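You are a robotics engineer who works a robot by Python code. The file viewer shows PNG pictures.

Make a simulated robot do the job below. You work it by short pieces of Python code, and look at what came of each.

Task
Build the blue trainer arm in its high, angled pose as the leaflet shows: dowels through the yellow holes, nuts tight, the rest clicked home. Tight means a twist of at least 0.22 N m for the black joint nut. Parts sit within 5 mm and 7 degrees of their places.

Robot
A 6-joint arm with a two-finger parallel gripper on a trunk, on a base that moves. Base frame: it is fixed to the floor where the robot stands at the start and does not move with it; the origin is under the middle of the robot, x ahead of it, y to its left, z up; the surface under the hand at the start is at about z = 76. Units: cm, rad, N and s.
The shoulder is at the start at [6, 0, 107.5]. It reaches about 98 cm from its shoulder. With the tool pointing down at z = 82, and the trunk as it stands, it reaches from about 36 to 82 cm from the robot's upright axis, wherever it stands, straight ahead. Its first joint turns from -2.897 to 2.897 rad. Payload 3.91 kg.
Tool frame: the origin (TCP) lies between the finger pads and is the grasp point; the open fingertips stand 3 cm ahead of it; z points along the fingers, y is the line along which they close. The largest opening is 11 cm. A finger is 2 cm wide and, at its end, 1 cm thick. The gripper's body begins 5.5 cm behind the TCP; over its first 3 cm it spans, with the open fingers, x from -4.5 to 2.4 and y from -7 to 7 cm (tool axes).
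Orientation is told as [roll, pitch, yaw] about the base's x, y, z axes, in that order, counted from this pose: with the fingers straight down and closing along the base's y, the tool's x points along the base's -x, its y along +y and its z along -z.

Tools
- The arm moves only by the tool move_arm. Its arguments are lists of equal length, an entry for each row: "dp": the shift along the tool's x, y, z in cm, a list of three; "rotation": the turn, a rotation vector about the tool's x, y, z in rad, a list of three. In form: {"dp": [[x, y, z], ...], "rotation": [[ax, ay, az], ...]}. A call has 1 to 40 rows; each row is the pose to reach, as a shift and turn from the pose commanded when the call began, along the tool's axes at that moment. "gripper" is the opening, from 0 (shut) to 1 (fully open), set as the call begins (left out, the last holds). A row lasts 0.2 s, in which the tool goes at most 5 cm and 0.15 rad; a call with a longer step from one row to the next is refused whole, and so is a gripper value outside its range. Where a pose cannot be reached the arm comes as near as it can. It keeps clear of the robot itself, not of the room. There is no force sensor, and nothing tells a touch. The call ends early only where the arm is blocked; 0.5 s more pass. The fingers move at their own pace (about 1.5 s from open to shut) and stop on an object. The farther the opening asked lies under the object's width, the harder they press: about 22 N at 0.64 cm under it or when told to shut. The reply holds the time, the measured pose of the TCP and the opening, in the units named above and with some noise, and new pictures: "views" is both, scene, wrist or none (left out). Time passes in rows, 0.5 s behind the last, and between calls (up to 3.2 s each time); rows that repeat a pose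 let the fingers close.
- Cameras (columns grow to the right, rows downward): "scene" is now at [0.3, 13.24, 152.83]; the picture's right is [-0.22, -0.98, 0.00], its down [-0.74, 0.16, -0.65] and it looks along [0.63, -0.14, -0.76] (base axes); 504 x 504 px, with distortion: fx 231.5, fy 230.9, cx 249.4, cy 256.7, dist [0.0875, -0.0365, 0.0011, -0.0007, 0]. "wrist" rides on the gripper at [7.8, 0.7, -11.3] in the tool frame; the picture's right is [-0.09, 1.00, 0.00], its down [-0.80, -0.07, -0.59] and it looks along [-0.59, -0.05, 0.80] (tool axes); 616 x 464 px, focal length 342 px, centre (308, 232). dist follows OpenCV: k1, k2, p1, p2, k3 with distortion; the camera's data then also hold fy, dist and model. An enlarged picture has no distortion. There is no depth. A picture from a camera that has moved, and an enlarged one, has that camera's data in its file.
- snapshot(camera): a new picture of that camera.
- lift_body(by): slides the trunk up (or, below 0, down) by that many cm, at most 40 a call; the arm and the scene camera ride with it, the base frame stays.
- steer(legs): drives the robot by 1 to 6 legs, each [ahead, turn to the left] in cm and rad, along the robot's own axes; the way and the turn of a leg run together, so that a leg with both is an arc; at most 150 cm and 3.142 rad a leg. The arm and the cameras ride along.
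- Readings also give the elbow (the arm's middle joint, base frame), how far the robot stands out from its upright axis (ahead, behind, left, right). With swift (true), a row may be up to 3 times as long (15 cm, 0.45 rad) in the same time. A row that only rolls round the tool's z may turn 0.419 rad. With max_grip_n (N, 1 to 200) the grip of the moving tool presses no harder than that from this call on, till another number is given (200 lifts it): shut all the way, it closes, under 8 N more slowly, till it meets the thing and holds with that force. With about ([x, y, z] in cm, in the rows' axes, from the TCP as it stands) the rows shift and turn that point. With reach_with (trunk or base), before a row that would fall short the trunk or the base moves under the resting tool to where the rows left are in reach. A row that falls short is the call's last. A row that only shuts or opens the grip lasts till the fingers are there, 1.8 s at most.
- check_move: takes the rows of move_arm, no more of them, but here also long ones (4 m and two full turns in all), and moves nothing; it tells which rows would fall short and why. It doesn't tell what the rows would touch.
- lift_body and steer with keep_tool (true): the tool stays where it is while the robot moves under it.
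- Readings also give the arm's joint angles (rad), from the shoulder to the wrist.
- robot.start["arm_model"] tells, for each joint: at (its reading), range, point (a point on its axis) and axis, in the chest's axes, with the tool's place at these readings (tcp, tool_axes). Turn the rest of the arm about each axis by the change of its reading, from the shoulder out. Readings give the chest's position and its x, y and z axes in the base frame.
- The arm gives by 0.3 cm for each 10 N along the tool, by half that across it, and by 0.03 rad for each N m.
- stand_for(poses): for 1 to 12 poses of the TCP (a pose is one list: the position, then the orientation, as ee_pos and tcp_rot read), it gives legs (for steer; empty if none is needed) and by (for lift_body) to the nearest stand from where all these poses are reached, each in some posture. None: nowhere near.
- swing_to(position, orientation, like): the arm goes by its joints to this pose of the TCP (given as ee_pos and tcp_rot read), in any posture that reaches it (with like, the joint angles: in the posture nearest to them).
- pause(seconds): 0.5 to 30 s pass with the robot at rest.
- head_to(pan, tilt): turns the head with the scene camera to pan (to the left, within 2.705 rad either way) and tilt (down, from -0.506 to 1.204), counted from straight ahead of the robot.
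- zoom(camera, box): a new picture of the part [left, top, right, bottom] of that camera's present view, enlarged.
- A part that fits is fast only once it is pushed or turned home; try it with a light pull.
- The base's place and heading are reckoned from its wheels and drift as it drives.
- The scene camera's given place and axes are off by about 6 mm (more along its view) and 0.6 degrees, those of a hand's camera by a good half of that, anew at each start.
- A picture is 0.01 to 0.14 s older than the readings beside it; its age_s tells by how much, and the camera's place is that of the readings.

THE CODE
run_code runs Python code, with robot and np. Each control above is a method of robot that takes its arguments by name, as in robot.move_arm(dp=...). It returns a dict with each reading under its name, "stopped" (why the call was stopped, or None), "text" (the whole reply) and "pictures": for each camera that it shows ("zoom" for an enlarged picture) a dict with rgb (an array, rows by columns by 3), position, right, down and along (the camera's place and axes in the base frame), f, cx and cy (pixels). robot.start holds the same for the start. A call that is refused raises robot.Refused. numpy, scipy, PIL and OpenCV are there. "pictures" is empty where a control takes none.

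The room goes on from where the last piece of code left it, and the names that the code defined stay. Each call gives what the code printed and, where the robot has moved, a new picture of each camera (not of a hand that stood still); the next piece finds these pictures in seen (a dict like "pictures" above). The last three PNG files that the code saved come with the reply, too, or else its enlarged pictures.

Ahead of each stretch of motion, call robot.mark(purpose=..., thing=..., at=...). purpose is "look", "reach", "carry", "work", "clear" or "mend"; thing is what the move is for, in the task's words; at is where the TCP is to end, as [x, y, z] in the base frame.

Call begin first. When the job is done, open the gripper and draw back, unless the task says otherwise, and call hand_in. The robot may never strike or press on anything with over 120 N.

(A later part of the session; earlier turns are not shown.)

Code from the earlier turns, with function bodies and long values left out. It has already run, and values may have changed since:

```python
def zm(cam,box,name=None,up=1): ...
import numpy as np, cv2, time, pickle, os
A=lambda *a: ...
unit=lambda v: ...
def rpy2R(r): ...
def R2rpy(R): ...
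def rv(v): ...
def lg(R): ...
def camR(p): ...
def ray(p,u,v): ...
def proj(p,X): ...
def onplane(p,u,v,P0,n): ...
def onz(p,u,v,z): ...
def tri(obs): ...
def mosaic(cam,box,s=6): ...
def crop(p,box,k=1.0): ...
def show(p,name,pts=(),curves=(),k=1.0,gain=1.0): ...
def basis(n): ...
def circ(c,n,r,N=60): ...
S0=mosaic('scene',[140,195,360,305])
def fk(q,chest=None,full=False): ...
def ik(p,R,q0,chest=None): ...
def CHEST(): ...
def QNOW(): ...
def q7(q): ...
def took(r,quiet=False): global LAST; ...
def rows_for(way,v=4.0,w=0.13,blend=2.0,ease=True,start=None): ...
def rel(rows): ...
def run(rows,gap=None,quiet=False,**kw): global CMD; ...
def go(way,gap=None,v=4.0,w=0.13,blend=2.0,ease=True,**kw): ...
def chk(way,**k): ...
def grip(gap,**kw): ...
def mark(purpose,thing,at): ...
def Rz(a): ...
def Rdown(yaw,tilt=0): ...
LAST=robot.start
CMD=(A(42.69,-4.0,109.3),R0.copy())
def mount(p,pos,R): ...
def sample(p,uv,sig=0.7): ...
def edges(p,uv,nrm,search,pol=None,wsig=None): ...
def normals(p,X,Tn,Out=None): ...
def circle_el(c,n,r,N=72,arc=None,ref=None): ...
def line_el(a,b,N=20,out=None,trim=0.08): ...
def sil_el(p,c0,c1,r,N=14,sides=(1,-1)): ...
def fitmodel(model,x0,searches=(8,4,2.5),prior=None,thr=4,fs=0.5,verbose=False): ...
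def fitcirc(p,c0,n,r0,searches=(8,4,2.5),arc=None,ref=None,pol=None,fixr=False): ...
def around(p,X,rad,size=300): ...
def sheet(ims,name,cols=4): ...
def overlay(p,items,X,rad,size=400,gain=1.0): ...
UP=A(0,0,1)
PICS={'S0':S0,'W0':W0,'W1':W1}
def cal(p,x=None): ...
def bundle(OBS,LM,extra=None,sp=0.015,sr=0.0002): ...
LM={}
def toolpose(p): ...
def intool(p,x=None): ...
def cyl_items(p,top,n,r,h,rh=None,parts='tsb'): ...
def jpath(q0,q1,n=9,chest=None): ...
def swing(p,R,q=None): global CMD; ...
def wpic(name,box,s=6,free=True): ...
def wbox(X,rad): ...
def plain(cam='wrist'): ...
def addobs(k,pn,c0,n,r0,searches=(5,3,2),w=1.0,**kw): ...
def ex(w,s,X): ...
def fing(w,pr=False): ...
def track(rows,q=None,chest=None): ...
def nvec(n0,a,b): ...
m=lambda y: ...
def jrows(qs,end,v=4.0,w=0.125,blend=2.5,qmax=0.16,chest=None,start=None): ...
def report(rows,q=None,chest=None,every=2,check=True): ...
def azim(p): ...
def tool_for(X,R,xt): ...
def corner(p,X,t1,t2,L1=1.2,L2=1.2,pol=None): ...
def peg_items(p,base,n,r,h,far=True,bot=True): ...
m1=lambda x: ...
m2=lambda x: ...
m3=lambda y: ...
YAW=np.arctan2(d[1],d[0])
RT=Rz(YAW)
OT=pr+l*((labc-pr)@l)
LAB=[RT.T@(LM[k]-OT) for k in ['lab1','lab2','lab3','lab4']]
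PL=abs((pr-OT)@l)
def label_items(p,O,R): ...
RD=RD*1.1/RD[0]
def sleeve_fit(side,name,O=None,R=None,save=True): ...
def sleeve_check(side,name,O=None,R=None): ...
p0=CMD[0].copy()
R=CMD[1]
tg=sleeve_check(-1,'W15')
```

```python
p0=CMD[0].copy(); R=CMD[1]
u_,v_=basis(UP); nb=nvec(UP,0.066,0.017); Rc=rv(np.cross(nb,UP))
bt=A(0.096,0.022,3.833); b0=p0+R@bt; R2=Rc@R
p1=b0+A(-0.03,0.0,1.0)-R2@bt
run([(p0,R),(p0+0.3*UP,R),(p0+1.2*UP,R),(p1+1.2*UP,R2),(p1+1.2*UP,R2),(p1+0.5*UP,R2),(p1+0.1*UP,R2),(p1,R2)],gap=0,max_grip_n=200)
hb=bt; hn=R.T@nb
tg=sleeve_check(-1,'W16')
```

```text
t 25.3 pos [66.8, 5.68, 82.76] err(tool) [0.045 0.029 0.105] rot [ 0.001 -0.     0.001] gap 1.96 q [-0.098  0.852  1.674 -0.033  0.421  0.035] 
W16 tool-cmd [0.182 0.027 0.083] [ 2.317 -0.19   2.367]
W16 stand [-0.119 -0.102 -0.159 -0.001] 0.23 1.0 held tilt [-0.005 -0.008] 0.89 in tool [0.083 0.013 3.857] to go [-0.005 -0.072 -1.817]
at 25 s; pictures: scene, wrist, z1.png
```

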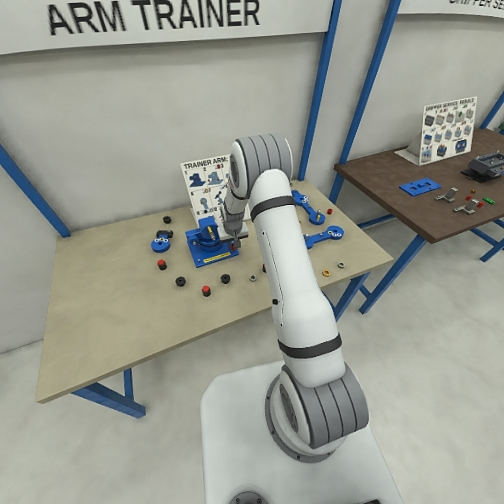

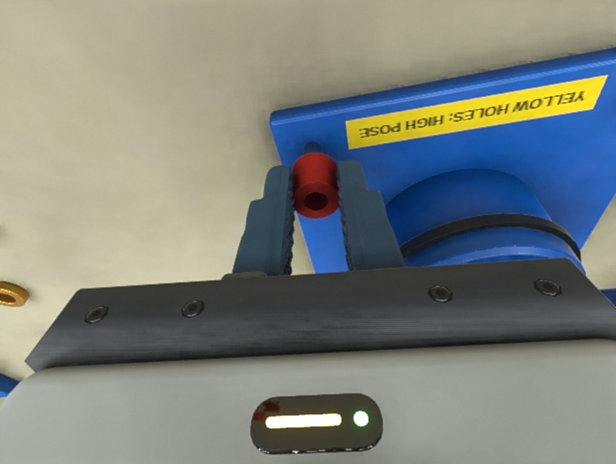

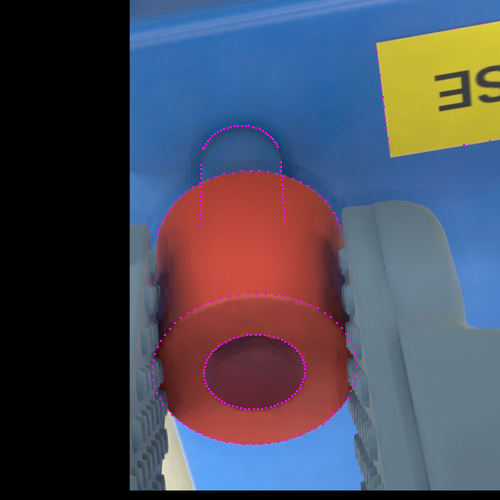

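```python
mark('work','red sleeve',CMD[0]+A(-0.05,-0.05,-1.7))
p0=CMD[0]+A(-0.05,-0.045,0); R=CMD[1]
run([(p0-z*UP,R) for z in [0.05,0.25,0.5,0.7]])
tg=sleeve_check(-1,'W17')
if tg[2]>-1.5:
    zs=CMD[0][2]+tg[2]+0.09; print('seat z',zs)
    run([(A(p0[0],p0[1],zs+z),R) for z in [0.7,0.3,-0.1,-0.5,-0.85,-1.1,-1.1,-0.6,-0.2]])
    tg=sleeve_check(-1,'W18')
    run([(A(p0[0],p0[1],zs+z),R) for z in [-0.2,-0.2,-0.1,0.1,0.35,0.6]],gap=0,max_grip_n=3)
    tg=sleeve_check(-1,'W19')
```

```text
t 26.4 pos [66.79, 5.61, 82.23] err(tool) [-0.025 -0.001 -0.054] rot [ 0.001 -0.     0.001] gap 1.96 q [-0.096  0.864  1.67  -0.031  0.412  0.033] 
W17 tool-cmd [-0.024  0.077 -0.034] [ 1.094 -1.71   0.109]
W17 stand [-0.019 -0.01  -0.106  0.001] 0.21 1.0 held tilt [-0.001 -0.008] 0.87 in tool [0.09  0.011 3.843] to go [-0.007 -0.002 -1.231]
seat z 81.03047053400759
t 28.4 pos [66.77, 5.69, 81.04] err(tool) [-0.042  0.078 -0.206] rot [-0.    -0.002 -0.001] gap 1.96 q [-0.096  0.887  1.667 -0.031  0.393  0.033] 
W18 tool-cmd [ 0.014  0.063 -0.224] [ 2.437 -2.375  0.648]
W18 stand [-0.053 -0.033 -0.173  0.002] 0.17 1.0 held tilt [-0.    -0.009] 0.86 in tool [0.089 0.011 3.846] to go [ 0.034  0.    -0.134]
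t 30.0 pos [66.78, 5.53, 81.61] err(tool) [ 0.008 -0.079  0.02 ] rot [ 0.001 -0.001  0.001] gap 2.0 q [-0.096  0.876  1.669 -0.035  0.403  0.037] 
W19 tool-cmd [-0.084  0.065 -0.059] [ 1.971 -0.112  2.131]
W19 stand [ 0.028 -0.022 -0.036 -0.001] 0.24 1.0 held tilt [-0.007 -0.005] 0.84 in tool [0.102 0.016 3.829] to go [-0.008 -0.01  -0.667]
at 30 s; pictures: scene, wrist, z1.png
```

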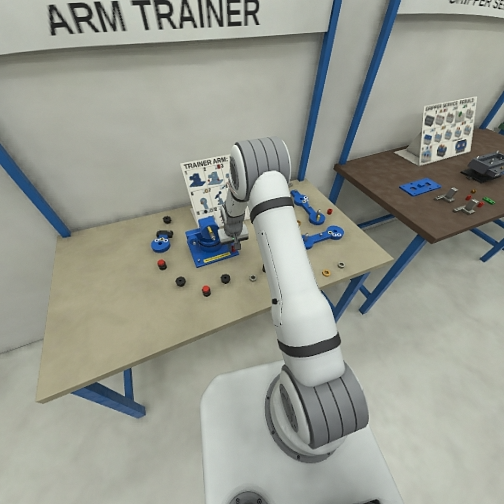

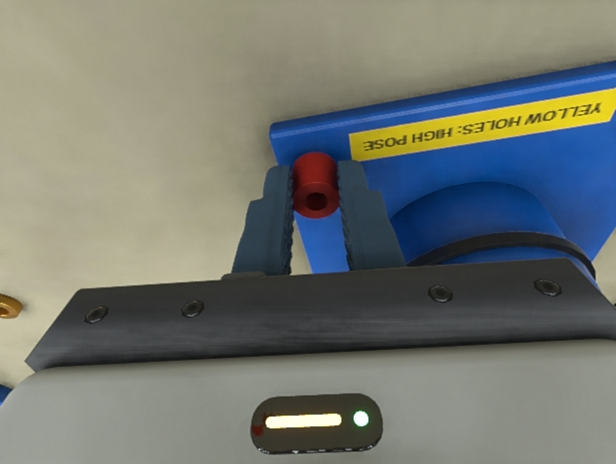

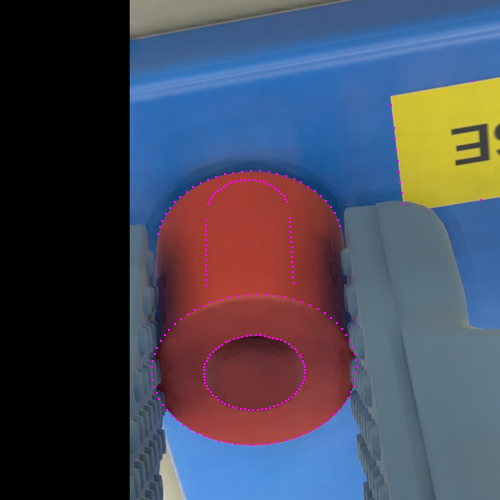

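```python
mark('mend','red sleeve',A(p0[0],p0[1],zs))
run([(A(p0[0],p0[1],zs+z),R) for z in [0.6,1.0,2.0,2.7,2.7,2.1,1.75,1.55,1.3,1.1]],gap=0,max_grip_n=200)
tg=sleeve_check(-1,'W20')
if tg[2]>-1.45:
    mark('work','red sleeve',A(p0[0],p0[1],zs))
    run([(A(p0[0],p0[1],zs+z),R) for z in [0.7,0.3,-0.1,-0.5,-0.8,-0.8,-0.5,-0.25]])
    tg=sleeve_check(-1,'W21')
```

```text
t 32.3 pos [66.82, 5.6, 82.18] err(tool) [-0.051 -0.014 -0.04 ] rot [ 0.003  0.002 -0.   ] gap 1.95 q [-0.098  0.866  1.67  -0.037  0.412  0.038] 
W20 tool-cmd [ 0.005  0.087 -0.075] [ 1.861 -1.931  0.78 ]
W20 stand [-0.05  -0.027 -0.07   0.   ] 0.24 1.0 held tilt [-0.005 -0.006] 0.87 in tool [0.095 0.016 3.838] to go [ 0.001 -0.028 -1.192]
t 34.1 pos [66.83, 5.53, 81.07] err(tool) [-0.101 -0.087 -0.274] rot [ 0.    -0.002  0.002] gap 1.95 q [-0.096  0.887  1.667 -0.031  0.393  0.033] 
W21 tool-cmd [-0.132 -0.122 -0.274] [ 1.05  -1.401  1.418]
W21 stand [ 0.103 -0.145 -0.122  0.   ] 0.13 1.0 held tilt [-0.003 -0.004] 0.87 in tool [0.092 0.016 3.838] to go [ 0.039  0.047 -0.119]
at 34 s; pictures: scene, wrist, z1.png
```

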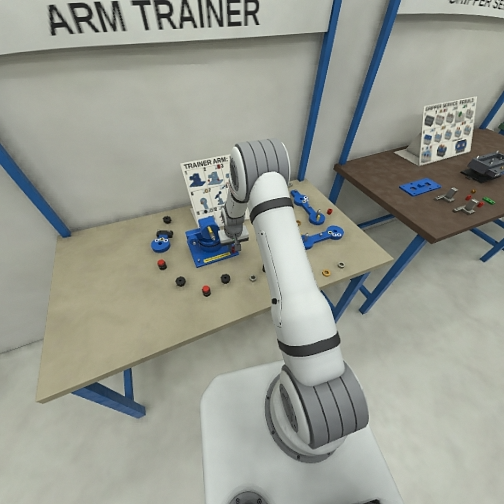

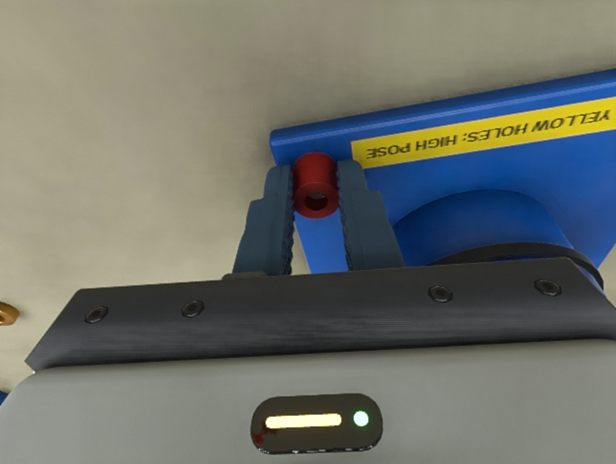

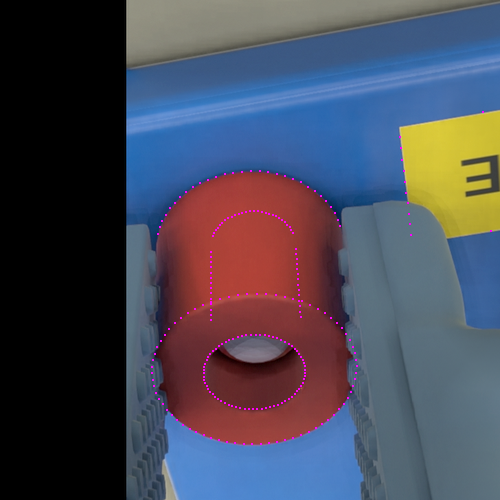

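```python
S3=mosaic('scene',[290,180,372,280]); PICS['S3']=S3; show(S3,'z1.png')
zm('scene',[340,150,504,314],'z2.png')
ZT=76.15
c=cal(S0)
for k,uv,z in [('red2',(1130,89),ZT+2.13),('L1ax',(988,275),ZT+2),('L1hub',(1162,216),ZT+2),('L2ax',(1058,131),ZT+2),('wB',(840,166),ZT+.6),('wC',(942,171),ZT+.6),('nutC',(160,142),78.45),('hand',(120,291),ZT+2),('motA',(754,417),80),('motB',(391,559),80),('motC',(125,401),80),('cw',(868,308),78)]: print(k,onz(c,*uv,z))
```

```text
red2 [ 84.72  -46.564  78.28 ]
L1ax [ 66.345 -26.802  78.15 ]
L1hub [ 69.674 -42.397  78.15 ]
L2ax [ 80.915 -38.477  78.15 ]
wB [ 81.89  -20.181  76.75 ]
wC [ 79.612 -28.167  76.75 ]
nutC [94.052 33.847 78.45 ]
hand [77.782 36.518 78.15 ]
motA [55.332 -5.737 80.   ]
motB [49.068 18.894 80.   ]
motC [65.262 35.247 80.   ]
cw [ 65.064 -17.039  78.   ]
at 34 s; pictures: z1.png, z2.png
```

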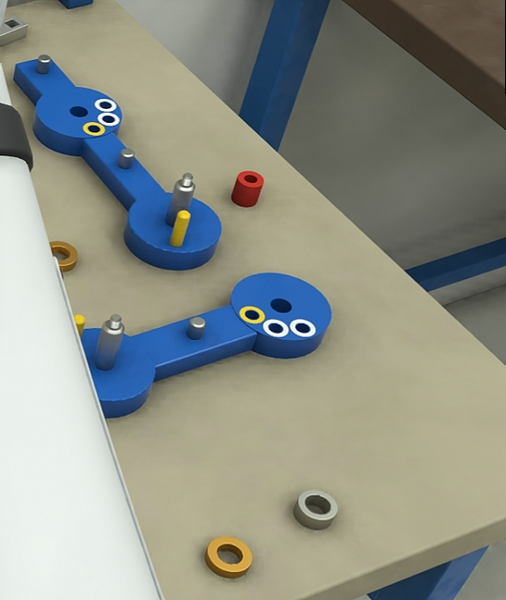

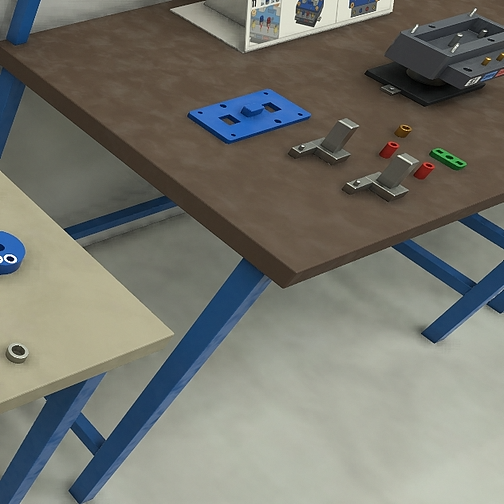

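```python
Rg=Rdown(-0.66,np.radians(25)); top2=A(84.72,-46.56,78.28); G=top2-0.7*UP-2.2*Rg[:,2]; pre=G+9*UP
pre0=pre+A(-9,0,13)
qa=QNOW(); p1=CMD[0]+A(-1.0,-0.3,5); q1,_=ik(p1,CMD[1],qa); q2,e=ik(pre0,Rg,q1); print(q2,e)
ch=CHEST(); ch2=(ch[0]+A(9,0,-13),ch[1]); print('grasp',ik(G,Rg,q2,ch2))
rows=jrows([qa,q1,q2],(pre0,Rg)); report(rows,every=3,check=False)
```

```text
[ 0.58   1.088  0.654 -0.041  0.966  0.096] 6.111937747889692e-14
grasp (array([ 0.58 ,  1.158,  0.755, -0.048,  0.794,  0.106]), 1.0517882965727478e-10)
0 tip [67.2  5.6 78.7] cam [55.2  4.9 90.6] q [-0.09  0.87  1.68 -0.03  0.4   0.03] 0.0
3 tip [69.8  1.4 83.9] cam [57.5  1.6 95.5] q [-0.03  0.81  1.61 -0.03  0.5   0.03] 0.0
6 tip [75.6 -8.3 86.7] cam [62.9 -6.1 97.7] q [ 0.11  0.87  1.39 -0.03  0.61  0.04] 0.0
9 tip [ 78.9 -18.9  89.9] cam [ 66.2 -14.7 100.2] q [ 0.25  0.94  1.18 -0.03  0.71  0.06] 0.0
12 tip [ 79.7 -30.   93.3] cam [ 67.3 -23.8 103. ] q [ 0.38  1.    0.97 -0.04  0.81  0.07] 0.0
15 tip [ 78.  -40.9  96.8] cam [ 66.2 -32.8 105.9] q [ 0.51  1.05  0.77 -0.04  0.91  0.09] 0.0
18 tip [ 76.  -46.8  98.9] cam [ 64.7 -37.6 107.5] q [ 0.58  1.09  0.65 -0.04  0.97  0.1 ] 0.0
at 34 s; pictures: none, as the robot has not moved
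```

```python
def ride(r,ch0):
    """after the base or trunk moved: the commanded pose rode along"""
    global CMD,LAST
    c1=(A(r['chest position']),np.array(r['chest axes']).T); U,_,V=np.linalg.svd(c1[1]@ch0[1].T); D=U@V
    CMD=(c1[0]+D@(CMD[0]-ch0[0]),D@CMD[1]); took(r); print(' base',r['robot x, y, heading'],'chest',r['chest position'])
def steer(legs,**k):
    ch0=CHEST(); r=robot.steer(legs=legs,**k)
    if k.get('keep_tool'): took(r); print(r['robot x, y, heading'])
    else: ride(r,ch0)
    return r
def lift(by,**k):
    ch0=CHEST(); r=robot.lift_body(by=float(by),**k)
    if k.get('keep_tool'): took(r); print(r['chest position'])
    else: ride(r,ch0)
    return r
mark('clear','red sleeve',p1)
grip(4.4)
mark('reach','second red sleeve',G)
run(rows)
S4=mosaic('scene',[140,195,310,305]); PICS['S4']=S4
r=steer([[9,0]])
S5=mosaic('scene',[130,205,270,305]); PICS['S5']=S5
if not r['stopped']: r=lift(-13)
show(S4,'z1.png')
```

```text
t 34.9 pos [66.81, 5.51, 80.94] err(tool) [-0.055 -0.104 -0.151] rot [ 0.002 -0.002  0.002] gap 4.37 q [-0.096  0.89   1.665 -0.031  0.389  0.033] 
t 39.2 pos [74.92, -46.09, 101.63] err(tool) [-0.032 -0.119 -0.047] rot [0.001 0.004 0.001] gap 4.37 q [ 0.581  1.089  0.649 -0.042  0.97   0.096] 
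t 40.9 pos [84.16, -46.1, 101.61] err(tool) [ 0.011 -0.189  0.016] rot [0.    0.002 0.001] gap 4.37 q [ 0.581  1.089  0.651 -0.042  0.97   0.096] 
 base [9.58, 0.07, -0.002] chest [9.26, 0.05, 107.48]
t 43.0 pos [84.22, -45.95, 88.58] err(tool) [ 0.075 -0.049  0.08 ] rot [0.    0.002 0.001] gap 4.37 q [ 0.579  1.091  0.649 -0.042  0.969  0.096] 
 base [9.54, 0.07, -0.002] chest [9.26, 0.07, 94.55]
at 43 s; pictures: scene, wrist, z1.png
```

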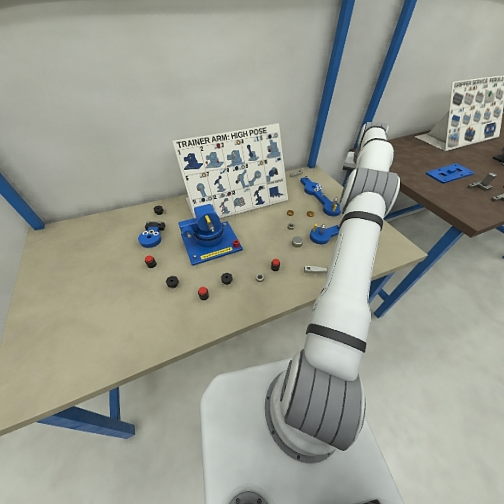

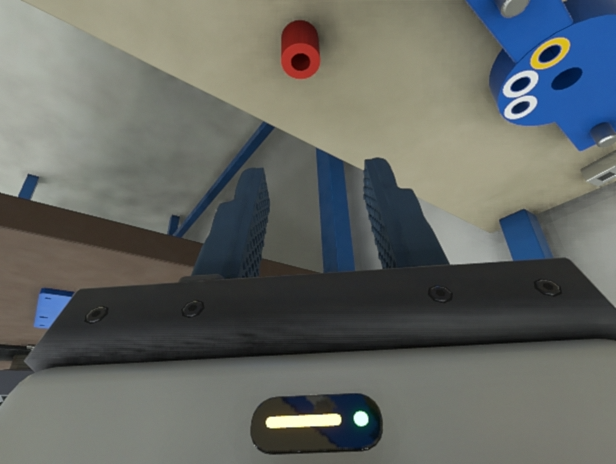

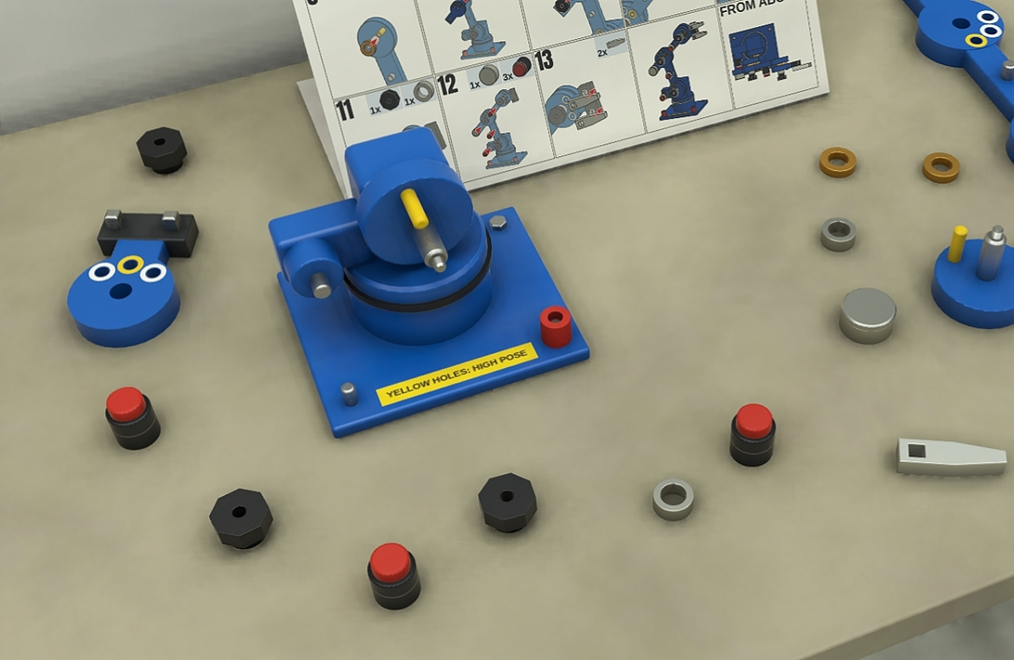

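```python
S6=mosaic('scene',[130,165,345,305]); PICS['S6']=S6
def locate_scene(pn,keys=None,pr=True,free6=False):
    """fix a scene picture's place from known landmarks"""
    P_=PICS[pn]; P_.pop('fix',None); p=cal(P_); H_,W_=p['rgb'].shape[:2]
    CR={'nutA':0.425,'nutB':0.425,'spA':0.856,'spB':0.856,'wA':0.853,'wB':0.853,'wC':0.853,'nutC':0.425,'handhole':0.85}
    def mk(x):
        q=dict(P_); D=rv(x[3:]); c=p['position']; q['fix']=(c+x[:3]-D@c,D); q['_s0.7']=p.get('_s0.7'); 
        if q['_s0.7'] is None: q.pop('_s0.7')
        return cal(q)
    sample(p,np.zeros((1,2)))
    ks=[k for k in (keys or CR) if k in LM and (lambda u:20<u[0]<W_-20 and 20<u[1]<H_-20)(proj(p,LM[k]))]
    def m(x):
        q=mk(x); return [(q,circle_el(LM[k],UP,CR[k],N=36),A(1,1,1)) for k in ks]+label_items(q,OT,RT)
    x,info=fitmodel(m,np.zeros(6),searches=(9,5,3,2),prior=lambda x:x/A(0.5,0.5,0.1,0.001,0.001,0.01)*0.3)
    P_['fix']=mk(x)['fix']
    if pr: print(pn,ks,x[:3],x[3:]*1e3,info['rms'],info['inl'])
    return cal(P_)
Sc=[locate_scene(n) for n in ['S4','S5','S6']]
def T(x): return OT+RT@A(x)
AXD=-RT[:,0]
def fitpt(name,uv,z0,r0,arc=None,lat=None):
    c0=onz(Sc[0],*uv,z0); m=lambda x:[(p,circle_el(x[:3],AXD,x[3],arc=arc,ref=UP)) for p in Sc]
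    x,info=fitmodel(m,[*c0,r0],searches=(10,6,3,2)); print(name,'T',RT.T@(x[:3]-OT),'z',x[2],'r',x[3],info['rms'],info['inl'],info['sd']); return m(x)
its=fitpt('disc',(416,221),87.7,3.6)+fitpt('boss',(313,277),85.5,1.9)
sheet([overlay(p,its,T([4,3,9.5]),7.5,500) for p in Sc],'z1.png')
W22=wpic('W22',[255,0,350,100],free=False)
c=onz(plain(),300,62,78.28)
m=lambda x: cyl_items(W22,x[:3],UP,*RD,parts='tsb'); x,info=fitmodel(m,c,searches=(14,7,3)); print('red2',x,info['rms'],info['inl']); top2=x
```

```text
S4 ['nutA', 'nutB', 'spA', 'spB'] [ 0.03  -0.014  0.02 ] [0.171 0.311 0.082] 0.17 1.0
S5 ['nutA', 'nutB', 'spA'] [ 0.071  0.201 -0.017] [-2.653  0.361 -0.606] 0.18 1.0
S6 ['nutA', 'nutB', 'spA', 'spB'] [0.102 0.116 0.011] [-1.154  0.835 -1.133] 0.17 1.0
disc T [ 4.409  0.009 10.412] z 87.70886426387915 r 3.748300436995199 0.62 0.93 [0.183 0.017 0.172 0.015]
boss T [4.326 7.392 7.992] z 85.2892590415144 r 1.7204348573813695 0.65 0.81 [0.199 0.03  0.2   0.013]
W22 tool-cmd [-0.117 -0.049  0.041] [ 2.075 -0.671  0.316]
red2 [ 84.561 -46.741  78.183] 0.41 0.97
at 43 s; pictures: z1.png
```

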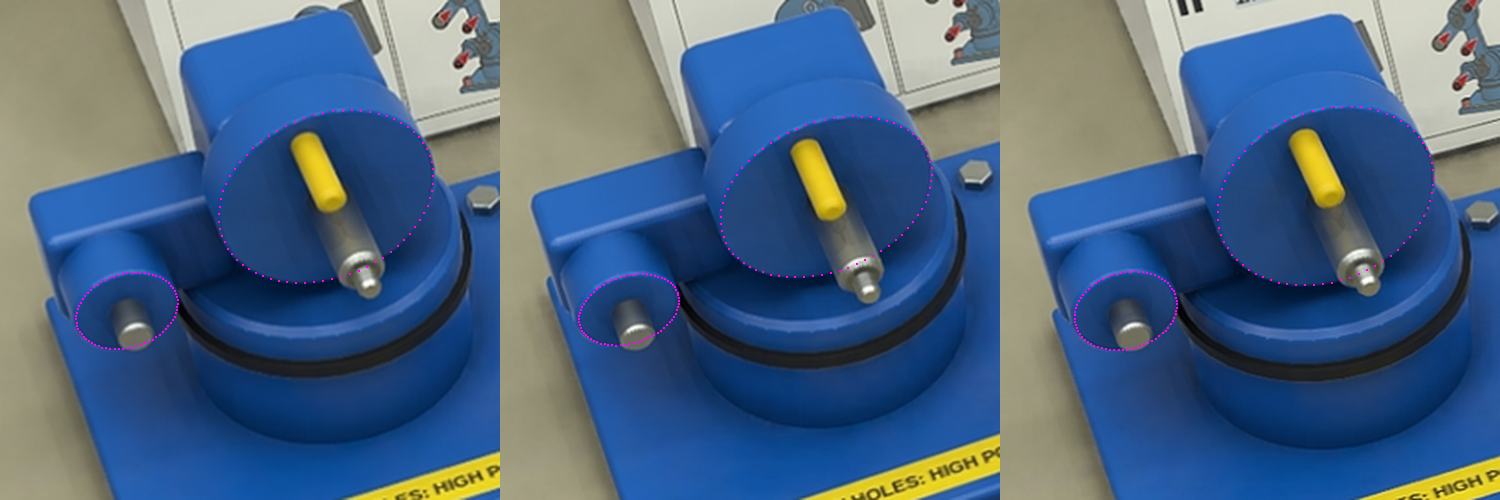

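```python
G=top2-0.65*UP-2.2*Rg[:,2]; Rg=CMD[1]
way=[(G+3*UP,Rg),(G,Rg,2.0)]
print(track(rows_for(way,v=3))[-1])
mark('reach','second red sleeve',G)
go(way,v=3)
def held_cyl(name,top,n,dims,parts='tb',free_n=True,searches=(25,12,5,2.5),rad=None,save=True):
    """fit a cylinder near the fingers; top,n in the tool frame"""
    w=CMD[0]+CMD[1]@top; p=wpic(name,wbox([w,w-dims[1]*CMD[1]@n],rad or dims[0]+0.3),free=False); q=intool(p)
    m=lambda y: cyl_items(q,y[:3],nvec(n,y[3],y[4]),*dims,parts=parts)
    y,info=fitmodel(m,[*top,0,0],searches=searches,prior=lambda y:y[3:]/(0.05 if free_n else 1e-4))
    nn=nvec(n,y[3],y[4]); print(name,'top',y[:3],'n',nn,info['rms'],info['inl'])
    if save: overlay(q,m(y),y[:3]-dims[1]/2*nn,dims[0]+0.9,360,gain=1.3).save('z1.png')
    return y[:3],nn
ht,hn=held_cyl('H',Rg.T@(top2-G),Rg.T@UP,RD); print(Rg.T@(top2-G))
```

```text
[ 0.587  1.151  0.774 -0.044  0.781  0.098  0.   ]
t 44.5 pos [83.71, -46.26, 79.34] err(tool) [ 0.113 -0.142  0.153] rot [0.    0.002 0.001] gap 4.37 q [ 0.586  1.152  0.775 -0.045  0.782  0.099] 
H tool-cmd [ 0.073 -0.069  0.003] [ 0.954 -0.487  0.19 ]
H top [-0.124  0.059  1.338] n [-0.421 -0.001 -0.907] 0.73 0.86
[-0.275 -0.001  1.611]
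at 45 s; pictures: scene, wrist, z1.png
```

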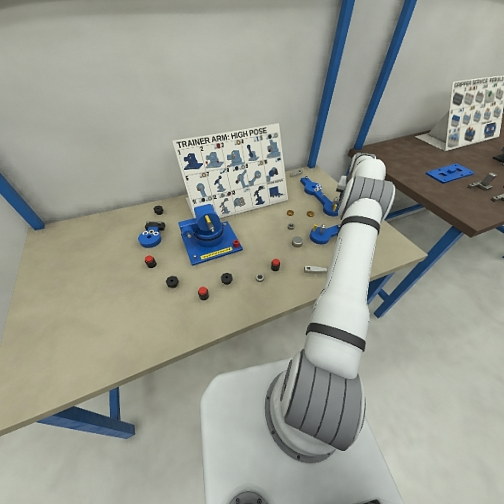

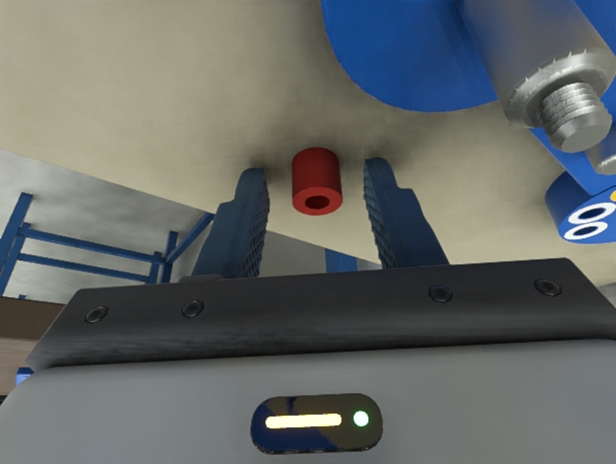

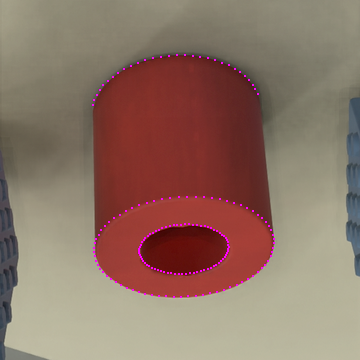

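```python
grip(0)
ht,hn=held_cyl('H',ht,hn,RD); hb=ht-RD[1]*hn
def align(R,nt,N):
    """least turn of R so that tool vector nt points along N"""
    a=R@nt; c=np.cross(a,N); return rv(unit(c)*np.arctan2(np.linalg.norm(c),a@N))@R if np.linalg.norm(c)>1e-9 else R
pegL=T([0,PL,0]); Rp=align(Rdown(YAW+0.06,np.radians(25)),hn,UP)
PLACE=tool_for(pegL,Rp,hb); pre=PLACE+3.3*UP-1.5*RT[:,0]
ch=CHEST()
for dx in [0,-9]:
    ch2=(ch[0]+A(dx,0,0),ch[1]); print(dx,ik(pre,Rp,A(-0.3,0.5,2,0,0.3,0),ch2),ik(PLACE,Rp,A(-0.3,0.5,2,0,0.3,0),ch2))
```

```text
t 45.6 pos [83.67, -46.3, 79.34] err(tool) [ 0.119 -0.198  0.15 ] rot [-0.001  0.004  0.001] gap 2.1 q [ 0.586  1.154  0.773 -0.045  0.782  0.098] 
H tool-cmd [-0.021 -0.118  0.143] [ 1.409 -0.661 -1.073]
H top [-0.104  0.005  1.297] n [-0.426  0.005 -0.904] 0.66 0.76
0 (array([-0.431,  0.374,  2.152, -0.369,  0.193,  0.523]), 3.11422009054768e-13) (array([-0.423,  0.467,  2.121, -0.511,  0.135,  0.661]), 1.1394487324323852e-14)
-9 (array([-0.357,  0.524,  1.882, -0.129,  0.298,  0.216]), 2.5270229283367185e-14) (array([-0.352,  0.608,  1.845, -0.144,  0.253,  0.229]), 1.563645082692025e-14)
at 46 s; pictures: scene, wrist, z1.png
```

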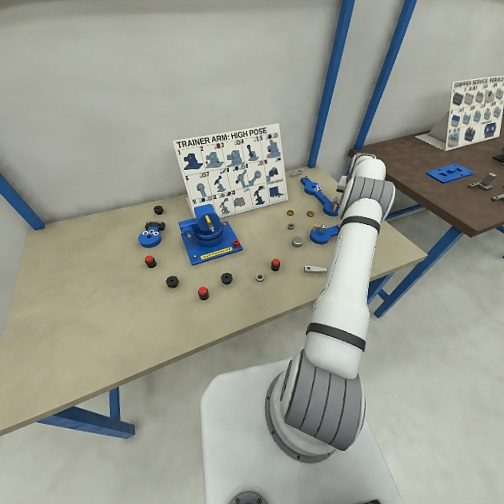

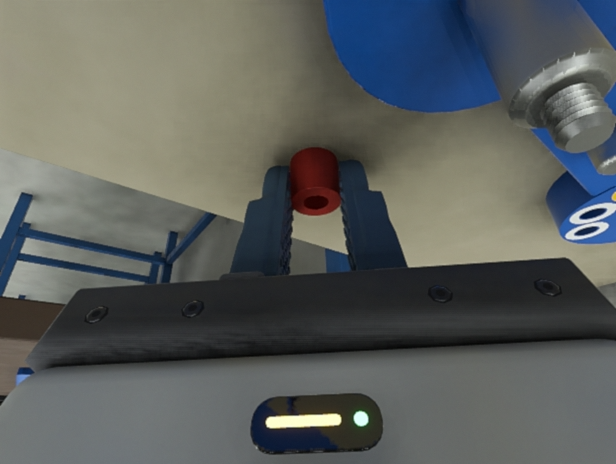

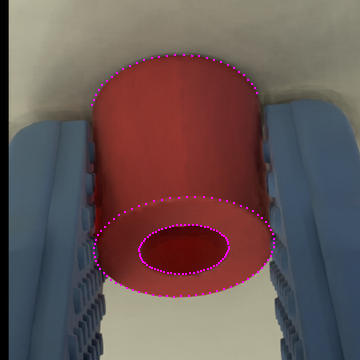

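```python
mark('carry','second red sleeve',PLACE)
go([(CMD[0]+4*UP,CMD[1],3),(CMD[0]+A(-1,0.6,11),CMD[1])])
r=steer([[-10,0]])
pre=PLACE+3.8*UP+RT@A(-2.5,0.4,0)
qa=QNOW(); pm=pre+RT@A(-2.5,-14,6); Rm=Rdown(azim(pm),np.radians(22)); q1,_=ik(pm,Rm,qa); pn=pre+RT@A(-2.0,-2,3.5); q2,_=ik(pn,Rp,q1); q3,_=ik(pre,Rp,q2)
rows=jrows([qa,q1,q2,q3],(pre,Rp)); report(rows,every=3,check=False)
def inT(rows): return np.array([RT.T@(p+3*R[:,2]-OT) for p,R in rows]).round(1)
print(inT(rows)[-10:])
```

```text
t 47.3 pos [82.72, -45.65, 90.57] err(tool) [ 0.014 -0.128 -0.054] rot [0.    0.004 0.001] gap 2.1 q [ 0.586  1.005  0.764 -0.04   0.939  0.091] 
t 48.6 pos [72.83, -45.46, 90.67] err(tool) [ 0.084 -0.018 -0.143] rot [ 0.     0.003 -0.   ] gap 2.1 q [ 0.586  1.005  0.764 -0.04   0.939  0.091] 
 base [-0.58, -0.22, 0.004] chest [-0.64, 0.06, 94.57]
0 tip [ 74.3 -45.4  87.9] cam [ 62.8 -36.4  96.6] q [ 0.58  1.    0.78 -0.04  0.93  0.09] 0.0
3 tip [ 76.6 -35.6  88.4] cam [ 64.2 -28.3  97.2] q [ 0.46  0.89  0.97 -0.03  0.85  0.07] 0.0
6 tip [ 76.9 -23.6  88.7] cam [ 63.6 -18.3  97.7] q [ 0.32  0.76  1.21 -0.02  0.76  0.06] 0.0
9 tip [ 74.4 -11.9  88.7] cam [60.5 -8.9 97.8] q [ 0.17  0.63  1.44 -0.02  0.67  0.04] 0.0
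12 tip [69.  -1.2 88.2] cam [54.9 -0.5 97.5] q [ 0.02  0.49  1.69 -0.01  0.57  0.02] 0.0
15 tip [63.   8.6 87.1] cam [48.9  7.  96.3] q [-0.15  0.39  1.89 -0.02  0.46  0.03] 0.0
18 tip [61.9 18.7 83.8] cam [47.8 15.4 92.4] q [-0.33  0.46  1.91 -0.09  0.34  0.17] 0.0
20 tip [62.5 20.8 81.6] cam [48.4 17.3 90.3] q [-0.36  0.51  1.88 -0.13  0.31  0.22] 0.0
[[  1.6 -18.5  11.1]
 [  0.2 -14.7  11. ]
 [ -1.5 -11.1  10.7]
 [ -3.   -7.6  10.3]
 [ -3.8  -4.    9.8]
 [ -3.9  -0.2   9.1]
 [ -3.5   3.5   8. ]
 [ -2.9   6.2   6.5]
 [ -2.2   7.7   5.1]
 [ -1.9   8.1   4.3]]
at 49 s; pictures: scene, wrist
```

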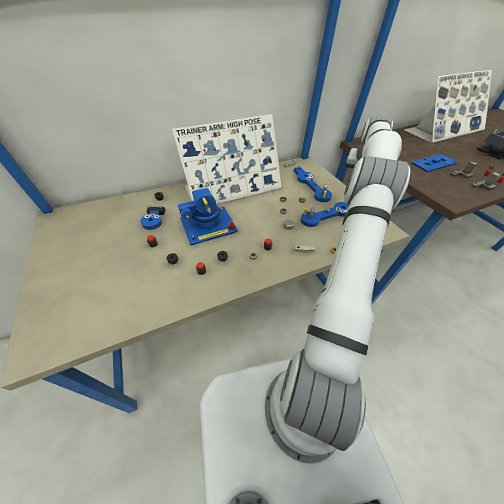

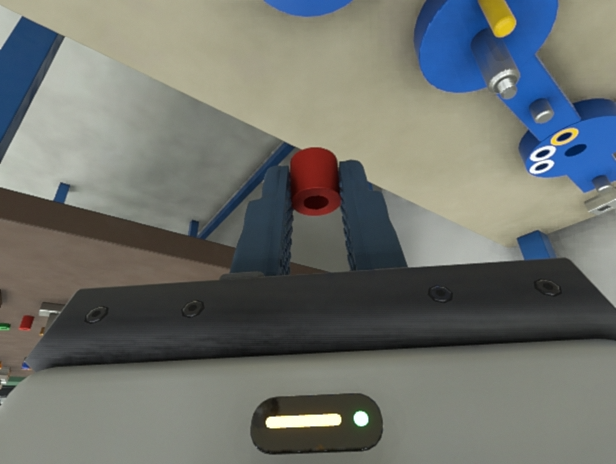

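```python
S7=mosaic('scene',[135,150,350,285]); PICS['S7']=S7; S7=locate_scene('S7')
W23=wpic('W23',[405,0,616,220],5,free=False)
pm=pre+RT@A(-5.5,-14,6); Rm=Rdown(azim(pm),np.radians(20)); q1,_=ik(pm,Rm,qa); pn=pre+RT@A(-3.2,-2,3.0); q2,_=ik(pn,Rp,q1); q3,_=ik(pre,Rp,q2)
rows=jrows([qa,q1,q2,q3],(pre,Rp)); print(inT(rows)[-9:],track(rows)[-9:,3:5].T)
mark('carry','second red sleeve',PLACE)
run(rows)
def plate_items(p,O,R,sleeveR=True):
    it=label_items(p,O,R)
    return it
W24=wpic('W24',[0,40,400,275],3,free=False); show(W24,'z1.png',pts=[pegL,pegL+1.58*UP]+[T(x) for x in LAB])
```

```text
S7 ['nutA', 'nutB', 'spA', 'spB', 'wA'] [0.124 0.051 0.011] [ 0.096  0.87  -1.879] 0.21 1.0
W23 tool-cmd [ 0.178 -0.051 -0.083] [1.975 1.349 0.105]
[[ -2.3 -14.1  11. ]
 [ -4.4 -10.6  10.7]
 [ -6.   -7.2  10.3]
 [ -6.5  -3.7   9.6]
 [ -5.9  -0.    8.7]
 [ -5.    3.6   7.6]
 [ -3.6   6.3   6.2]
 [ -2.5   7.7   5. ]
 [ -1.9   8.1   4.3]] [[-0.007 -0.004 -0.007 -0.02  -0.043 -0.071 -0.101 -0.122 -0.131]
 [ 0.576  0.543  0.506  0.461  0.409  0.36   0.326  0.312  0.308]]
t 53.9 pos [61.23, 20.43, 84.59] err(tool) [-0.037  0.029 -0.242] rot [-0.003  0.006  0.007] gap 2.1 q [-0.361  0.51   1.88  -0.119  0.321  0.218] 
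W24 tool-cmd [-0.014  0.052 -0.343] [-2.189  3.202  7.633]
at 54 s; pictures: scene, wrist, z1.png
```

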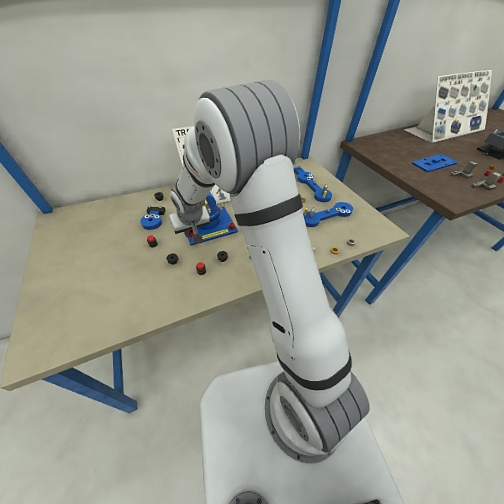

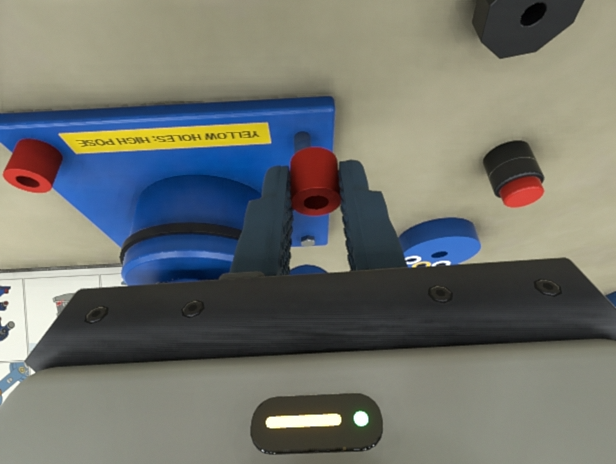

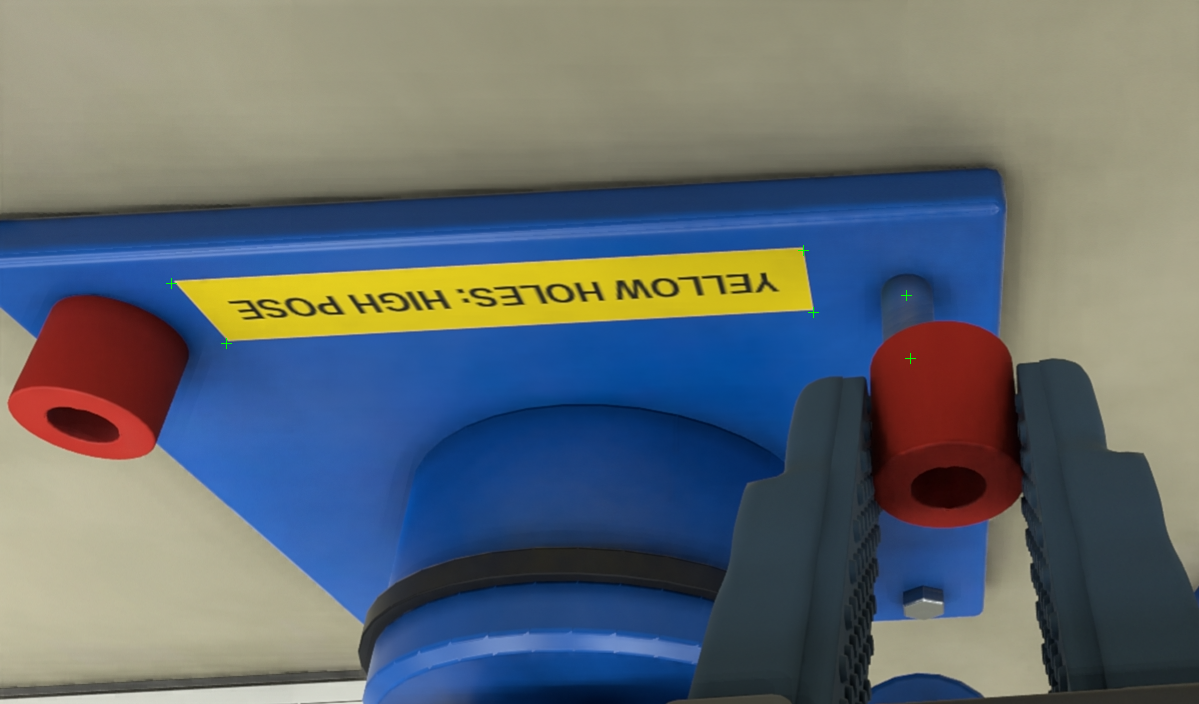

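```python
def togo(side,name):
    tg=sleeve_check(side,name); p=cal(PICS[name]); tg=tg-0.11*unit(T([0,side*PL,0])-p['position']); print(' corrected',tg,'T',RT.T@tg); return tg
tg=togo(1,'W25')
go([(CMD[0]+tg+2.6*UP,CMD[1]),(CMD[0]+tg+1.85*UP,CMD[1],0.6)],v=1.2,blend=1.5)
tg=togo(1,'W26')
```

```text
W25 tool-cmd [-0.014  0.052 -0.343] [-2.189  3.202  7.633]
W25 stand [ 0.004  0.003 -0.069  0.001] 0.15 1.0 held tilt [-0.009  0.012] 0.79 in tool [0.798 0.015 3.238] to go [ 2.673  0.049 -4.172]
 corrected [ 2.595  0.034 -4.096] T [ 2.552 -0.476 -4.096]
t 55.5 pos [63.73, 20.6, 82.13] err(tool) [ 0.107  0.184 -0.073] rot [-0.001  0.001 -0.003] gap 2.1 q [-0.347  0.593  1.812 -0.108  0.298  0.187] 
W26 tool-cmd [ 0.08   0.108 -0.083] [-1.784 -2.337 -1.522]
W26 stand [ 0.05  -0.011 -0.087  0.002] 0.2 1.0 held tilt [-0.001  0.003] 0.79 in tool [0.8   0.001 3.236] to go [ 0.09  -0.042 -1.674]
 corrected [ 0.012 -0.061 -1.598] T [-0.    -0.062 -1.598]
at 55 s; pictures: scene, wrist, z1.png
```

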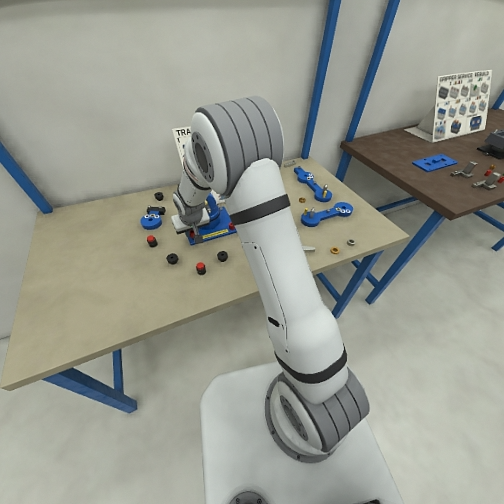

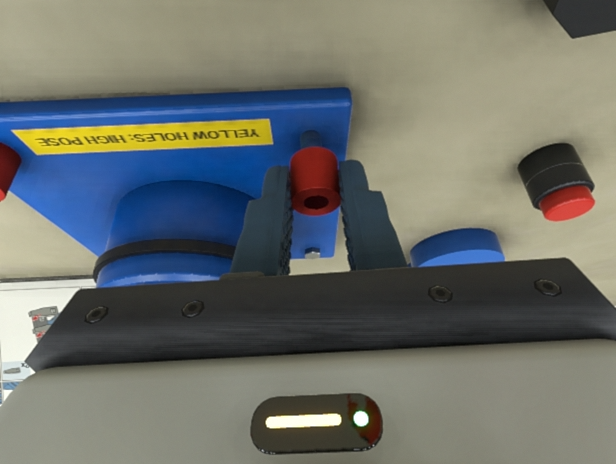

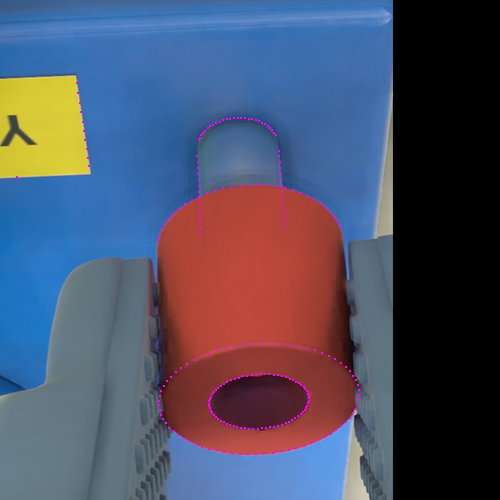

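```python
mark('work','second red sleeve',CMD[0]+tg)
p0=CMD[0]+A(0,-0.025,0); R=CMD[1]
run([(p0-z*UP,R) for z in [0.0,0.15,0.35,0.55]])
tg=togo(1,'W27')
if tg[2]>-1.4:
    zs=CMD[0][2]+tg[2]; print('seat z',zs)
    run([(A(p0[0],p0[1],zs+z),R) for z in [0.7,0.3,-0.1,-0.45,-0.7,-0.7,-0.4,-0.2]])
    tg=togo(1,'W28')
    run([(A(p0[0],p0[1],zs+z),R) for z in [-0.2,-0.2,-0.1,0.1,0.3,0.5]],gap=0,max_grip_n=1)
    tg=togo(1,'W29')
```

```text
t 56.5 pos [63.71, 20.4, 81.56] err(tool) [ 0.173  0.019 -0.083] rot [-0.002 -0.001 -0.002] gap 2.1 q [-0.346  0.602  1.815 -0.11   0.286  0.187] 
W27 tool-cmd [ 0.039  0.003 -0.153] [-0.327 -2.279 -1.7  ]
W27 stand [ 0.06  -0.046 -0.007  0.002] 0.21 1.0 held tilt [-0.001  0.005] 0.76 in tool [0.808 0.007 3.222] to go [ 0.074  0.048 -1.134]
 corrected [-0.005  0.028 -1.06 ] T [ 0.001  0.029 -1.06 ]
seat z 80.49922903180624
t 58.3 pos [63.82, 20.4, 80.54] err(tool) [-0.026 -0.007 -0.254] rot [-0.003 -0.    -0.002] gap 2.1 q [-0.346  0.62   1.819 -0.122  0.264  0.197] 
W28 tool-cmd [ 0.024 -0.033 -0.223] [-1.242 -1.441 -0.625]
W28 stand [ 0.06  -0.094 -0.171 -0.001] 0.16 1.0 held tilt [-0.002  0.004] 0.8 in tool [0.804 0.004 3.226] to go [ 0.102  0.044 -0.105]
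 corrected [ 0.019  0.023 -0.035] T [ 0.023  0.019 -0.035]
t 59.9 pos [63.74, 20.41, 81.05] err(tool) [ 0.123  0.022 -0.114] rot [-0.    -0.001 -0.003] gap 2.19 q [-0.346  0.611  1.817 -0.12   0.274  0.195] 
W29 tool-cmd [ 0.071  0.062 -0.175] [-1.546 -3.788 -0.627]
W29 stand [ 0.013  0.006 -0.074 -0.002] 0.17 1.0 held tilt [-0.003  0.006] 0.78 in tool [0.812 0.007 3.217] to go [ 0.111  0.054 -0.652]
 corrected [ 0.03   0.034 -0.58 ] T [ 0.036  0.028 -0.58 ]
at 60 s; pictures: scene, wrist, z1.png
```

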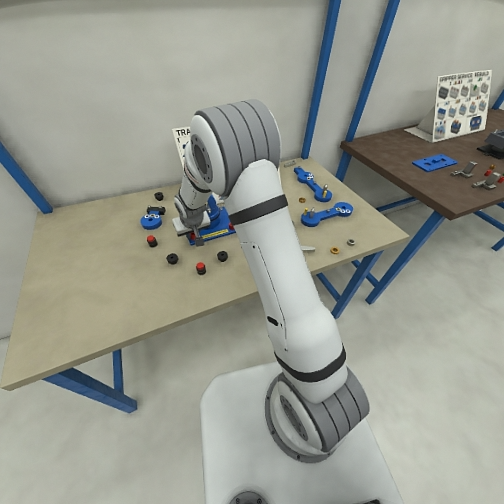

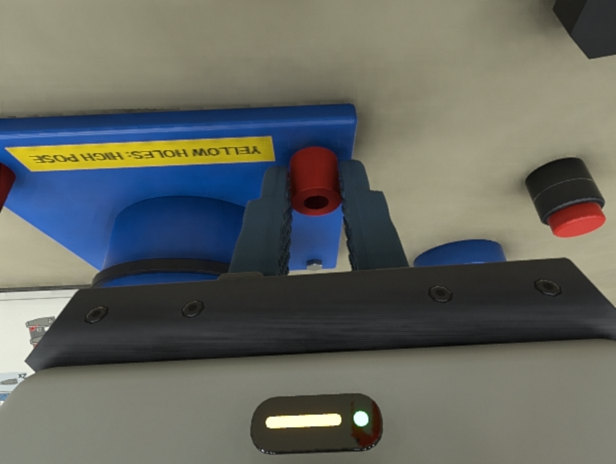

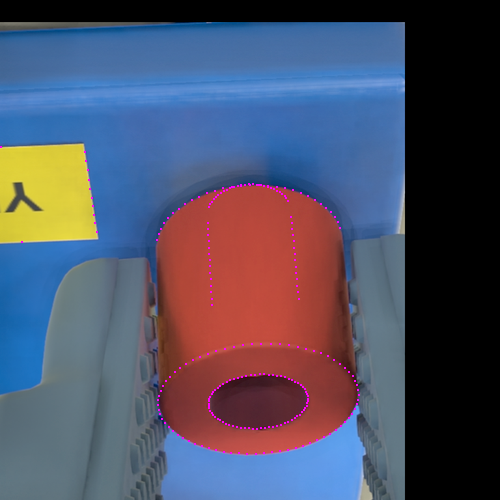

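```python
mark('mend','second red sleeve',A(p0[0],p0[1],zs))
run([(A(p0[0],p0[1],zs+z),R) for z in [0.5,1.0,1.9,2.5,2.5,2.0,1.7,1.5,1.25,1.05]],gap=0,max_grip_n=200)
tg=togo(1,'W30')
if tg[2]>-1.4:
    mark('work','second red sleeve',A(p0[0],p0[1],zs))
    run([(A(p0[0],p0[1],zs+z),R) for z in [0.7,0.3,-0.1,-0.5,-0.85,-0.85,-0.5,-0.2]])
    tg=togo(1,'W31')
S8=mosaic('scene',[275,160,365,262]); PICS['S8']=S8; show(S8,'z2.png')
```

```text
t 62.2 pos [63.75, 20.43, 81.74] err(tool) [ 0.05   0.039 -0.234] rot [-0.    -0.001 -0.003] gap 2.09 q [-0.346  0.602  1.815 -0.113  0.286  0.19 ] 
W30 tool-cmd [ 0.03   0.003 -0.112] [ 0.705 -2.764 -2.63 ]
W30 stand [ 0.065 -0.038 -0.098  0.003] 0.16 0.99 held tilt [-0.001  0.003] 0.76 in tool [0.814 0.006 3.21 ] to go [ 0.056  0.056 -1.189]
 corrected [-0.023  0.036 -1.116] T [-0.016  0.04  -1.116]
t 64.0 pos [63.84, 20.43, 80.63] err(tool) [-0.088  0.017 -0.324] rot [-0.001 -0.004 -0.003] gap 2.09 q [-0.344  0.62   1.82  -0.12   0.258  0.195] 
W31 tool-cmd [-0.021  0.058 -0.371] [-2.189 -5.998 -2.432]
W31 stand [ 0.002  0.007 -0.013  0.   ] 0.16 1.0 held tilt [0.001 0.004] 0.81 in tool [0.805 0.004 3.224] to go [ 0.068  0.055 -0.105]
 corrected [-0.015  0.035 -0.035] T [-0.008  0.037 -0.035]
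at 64 s; pictures: scene, wrist, z1.png, z2.png
```

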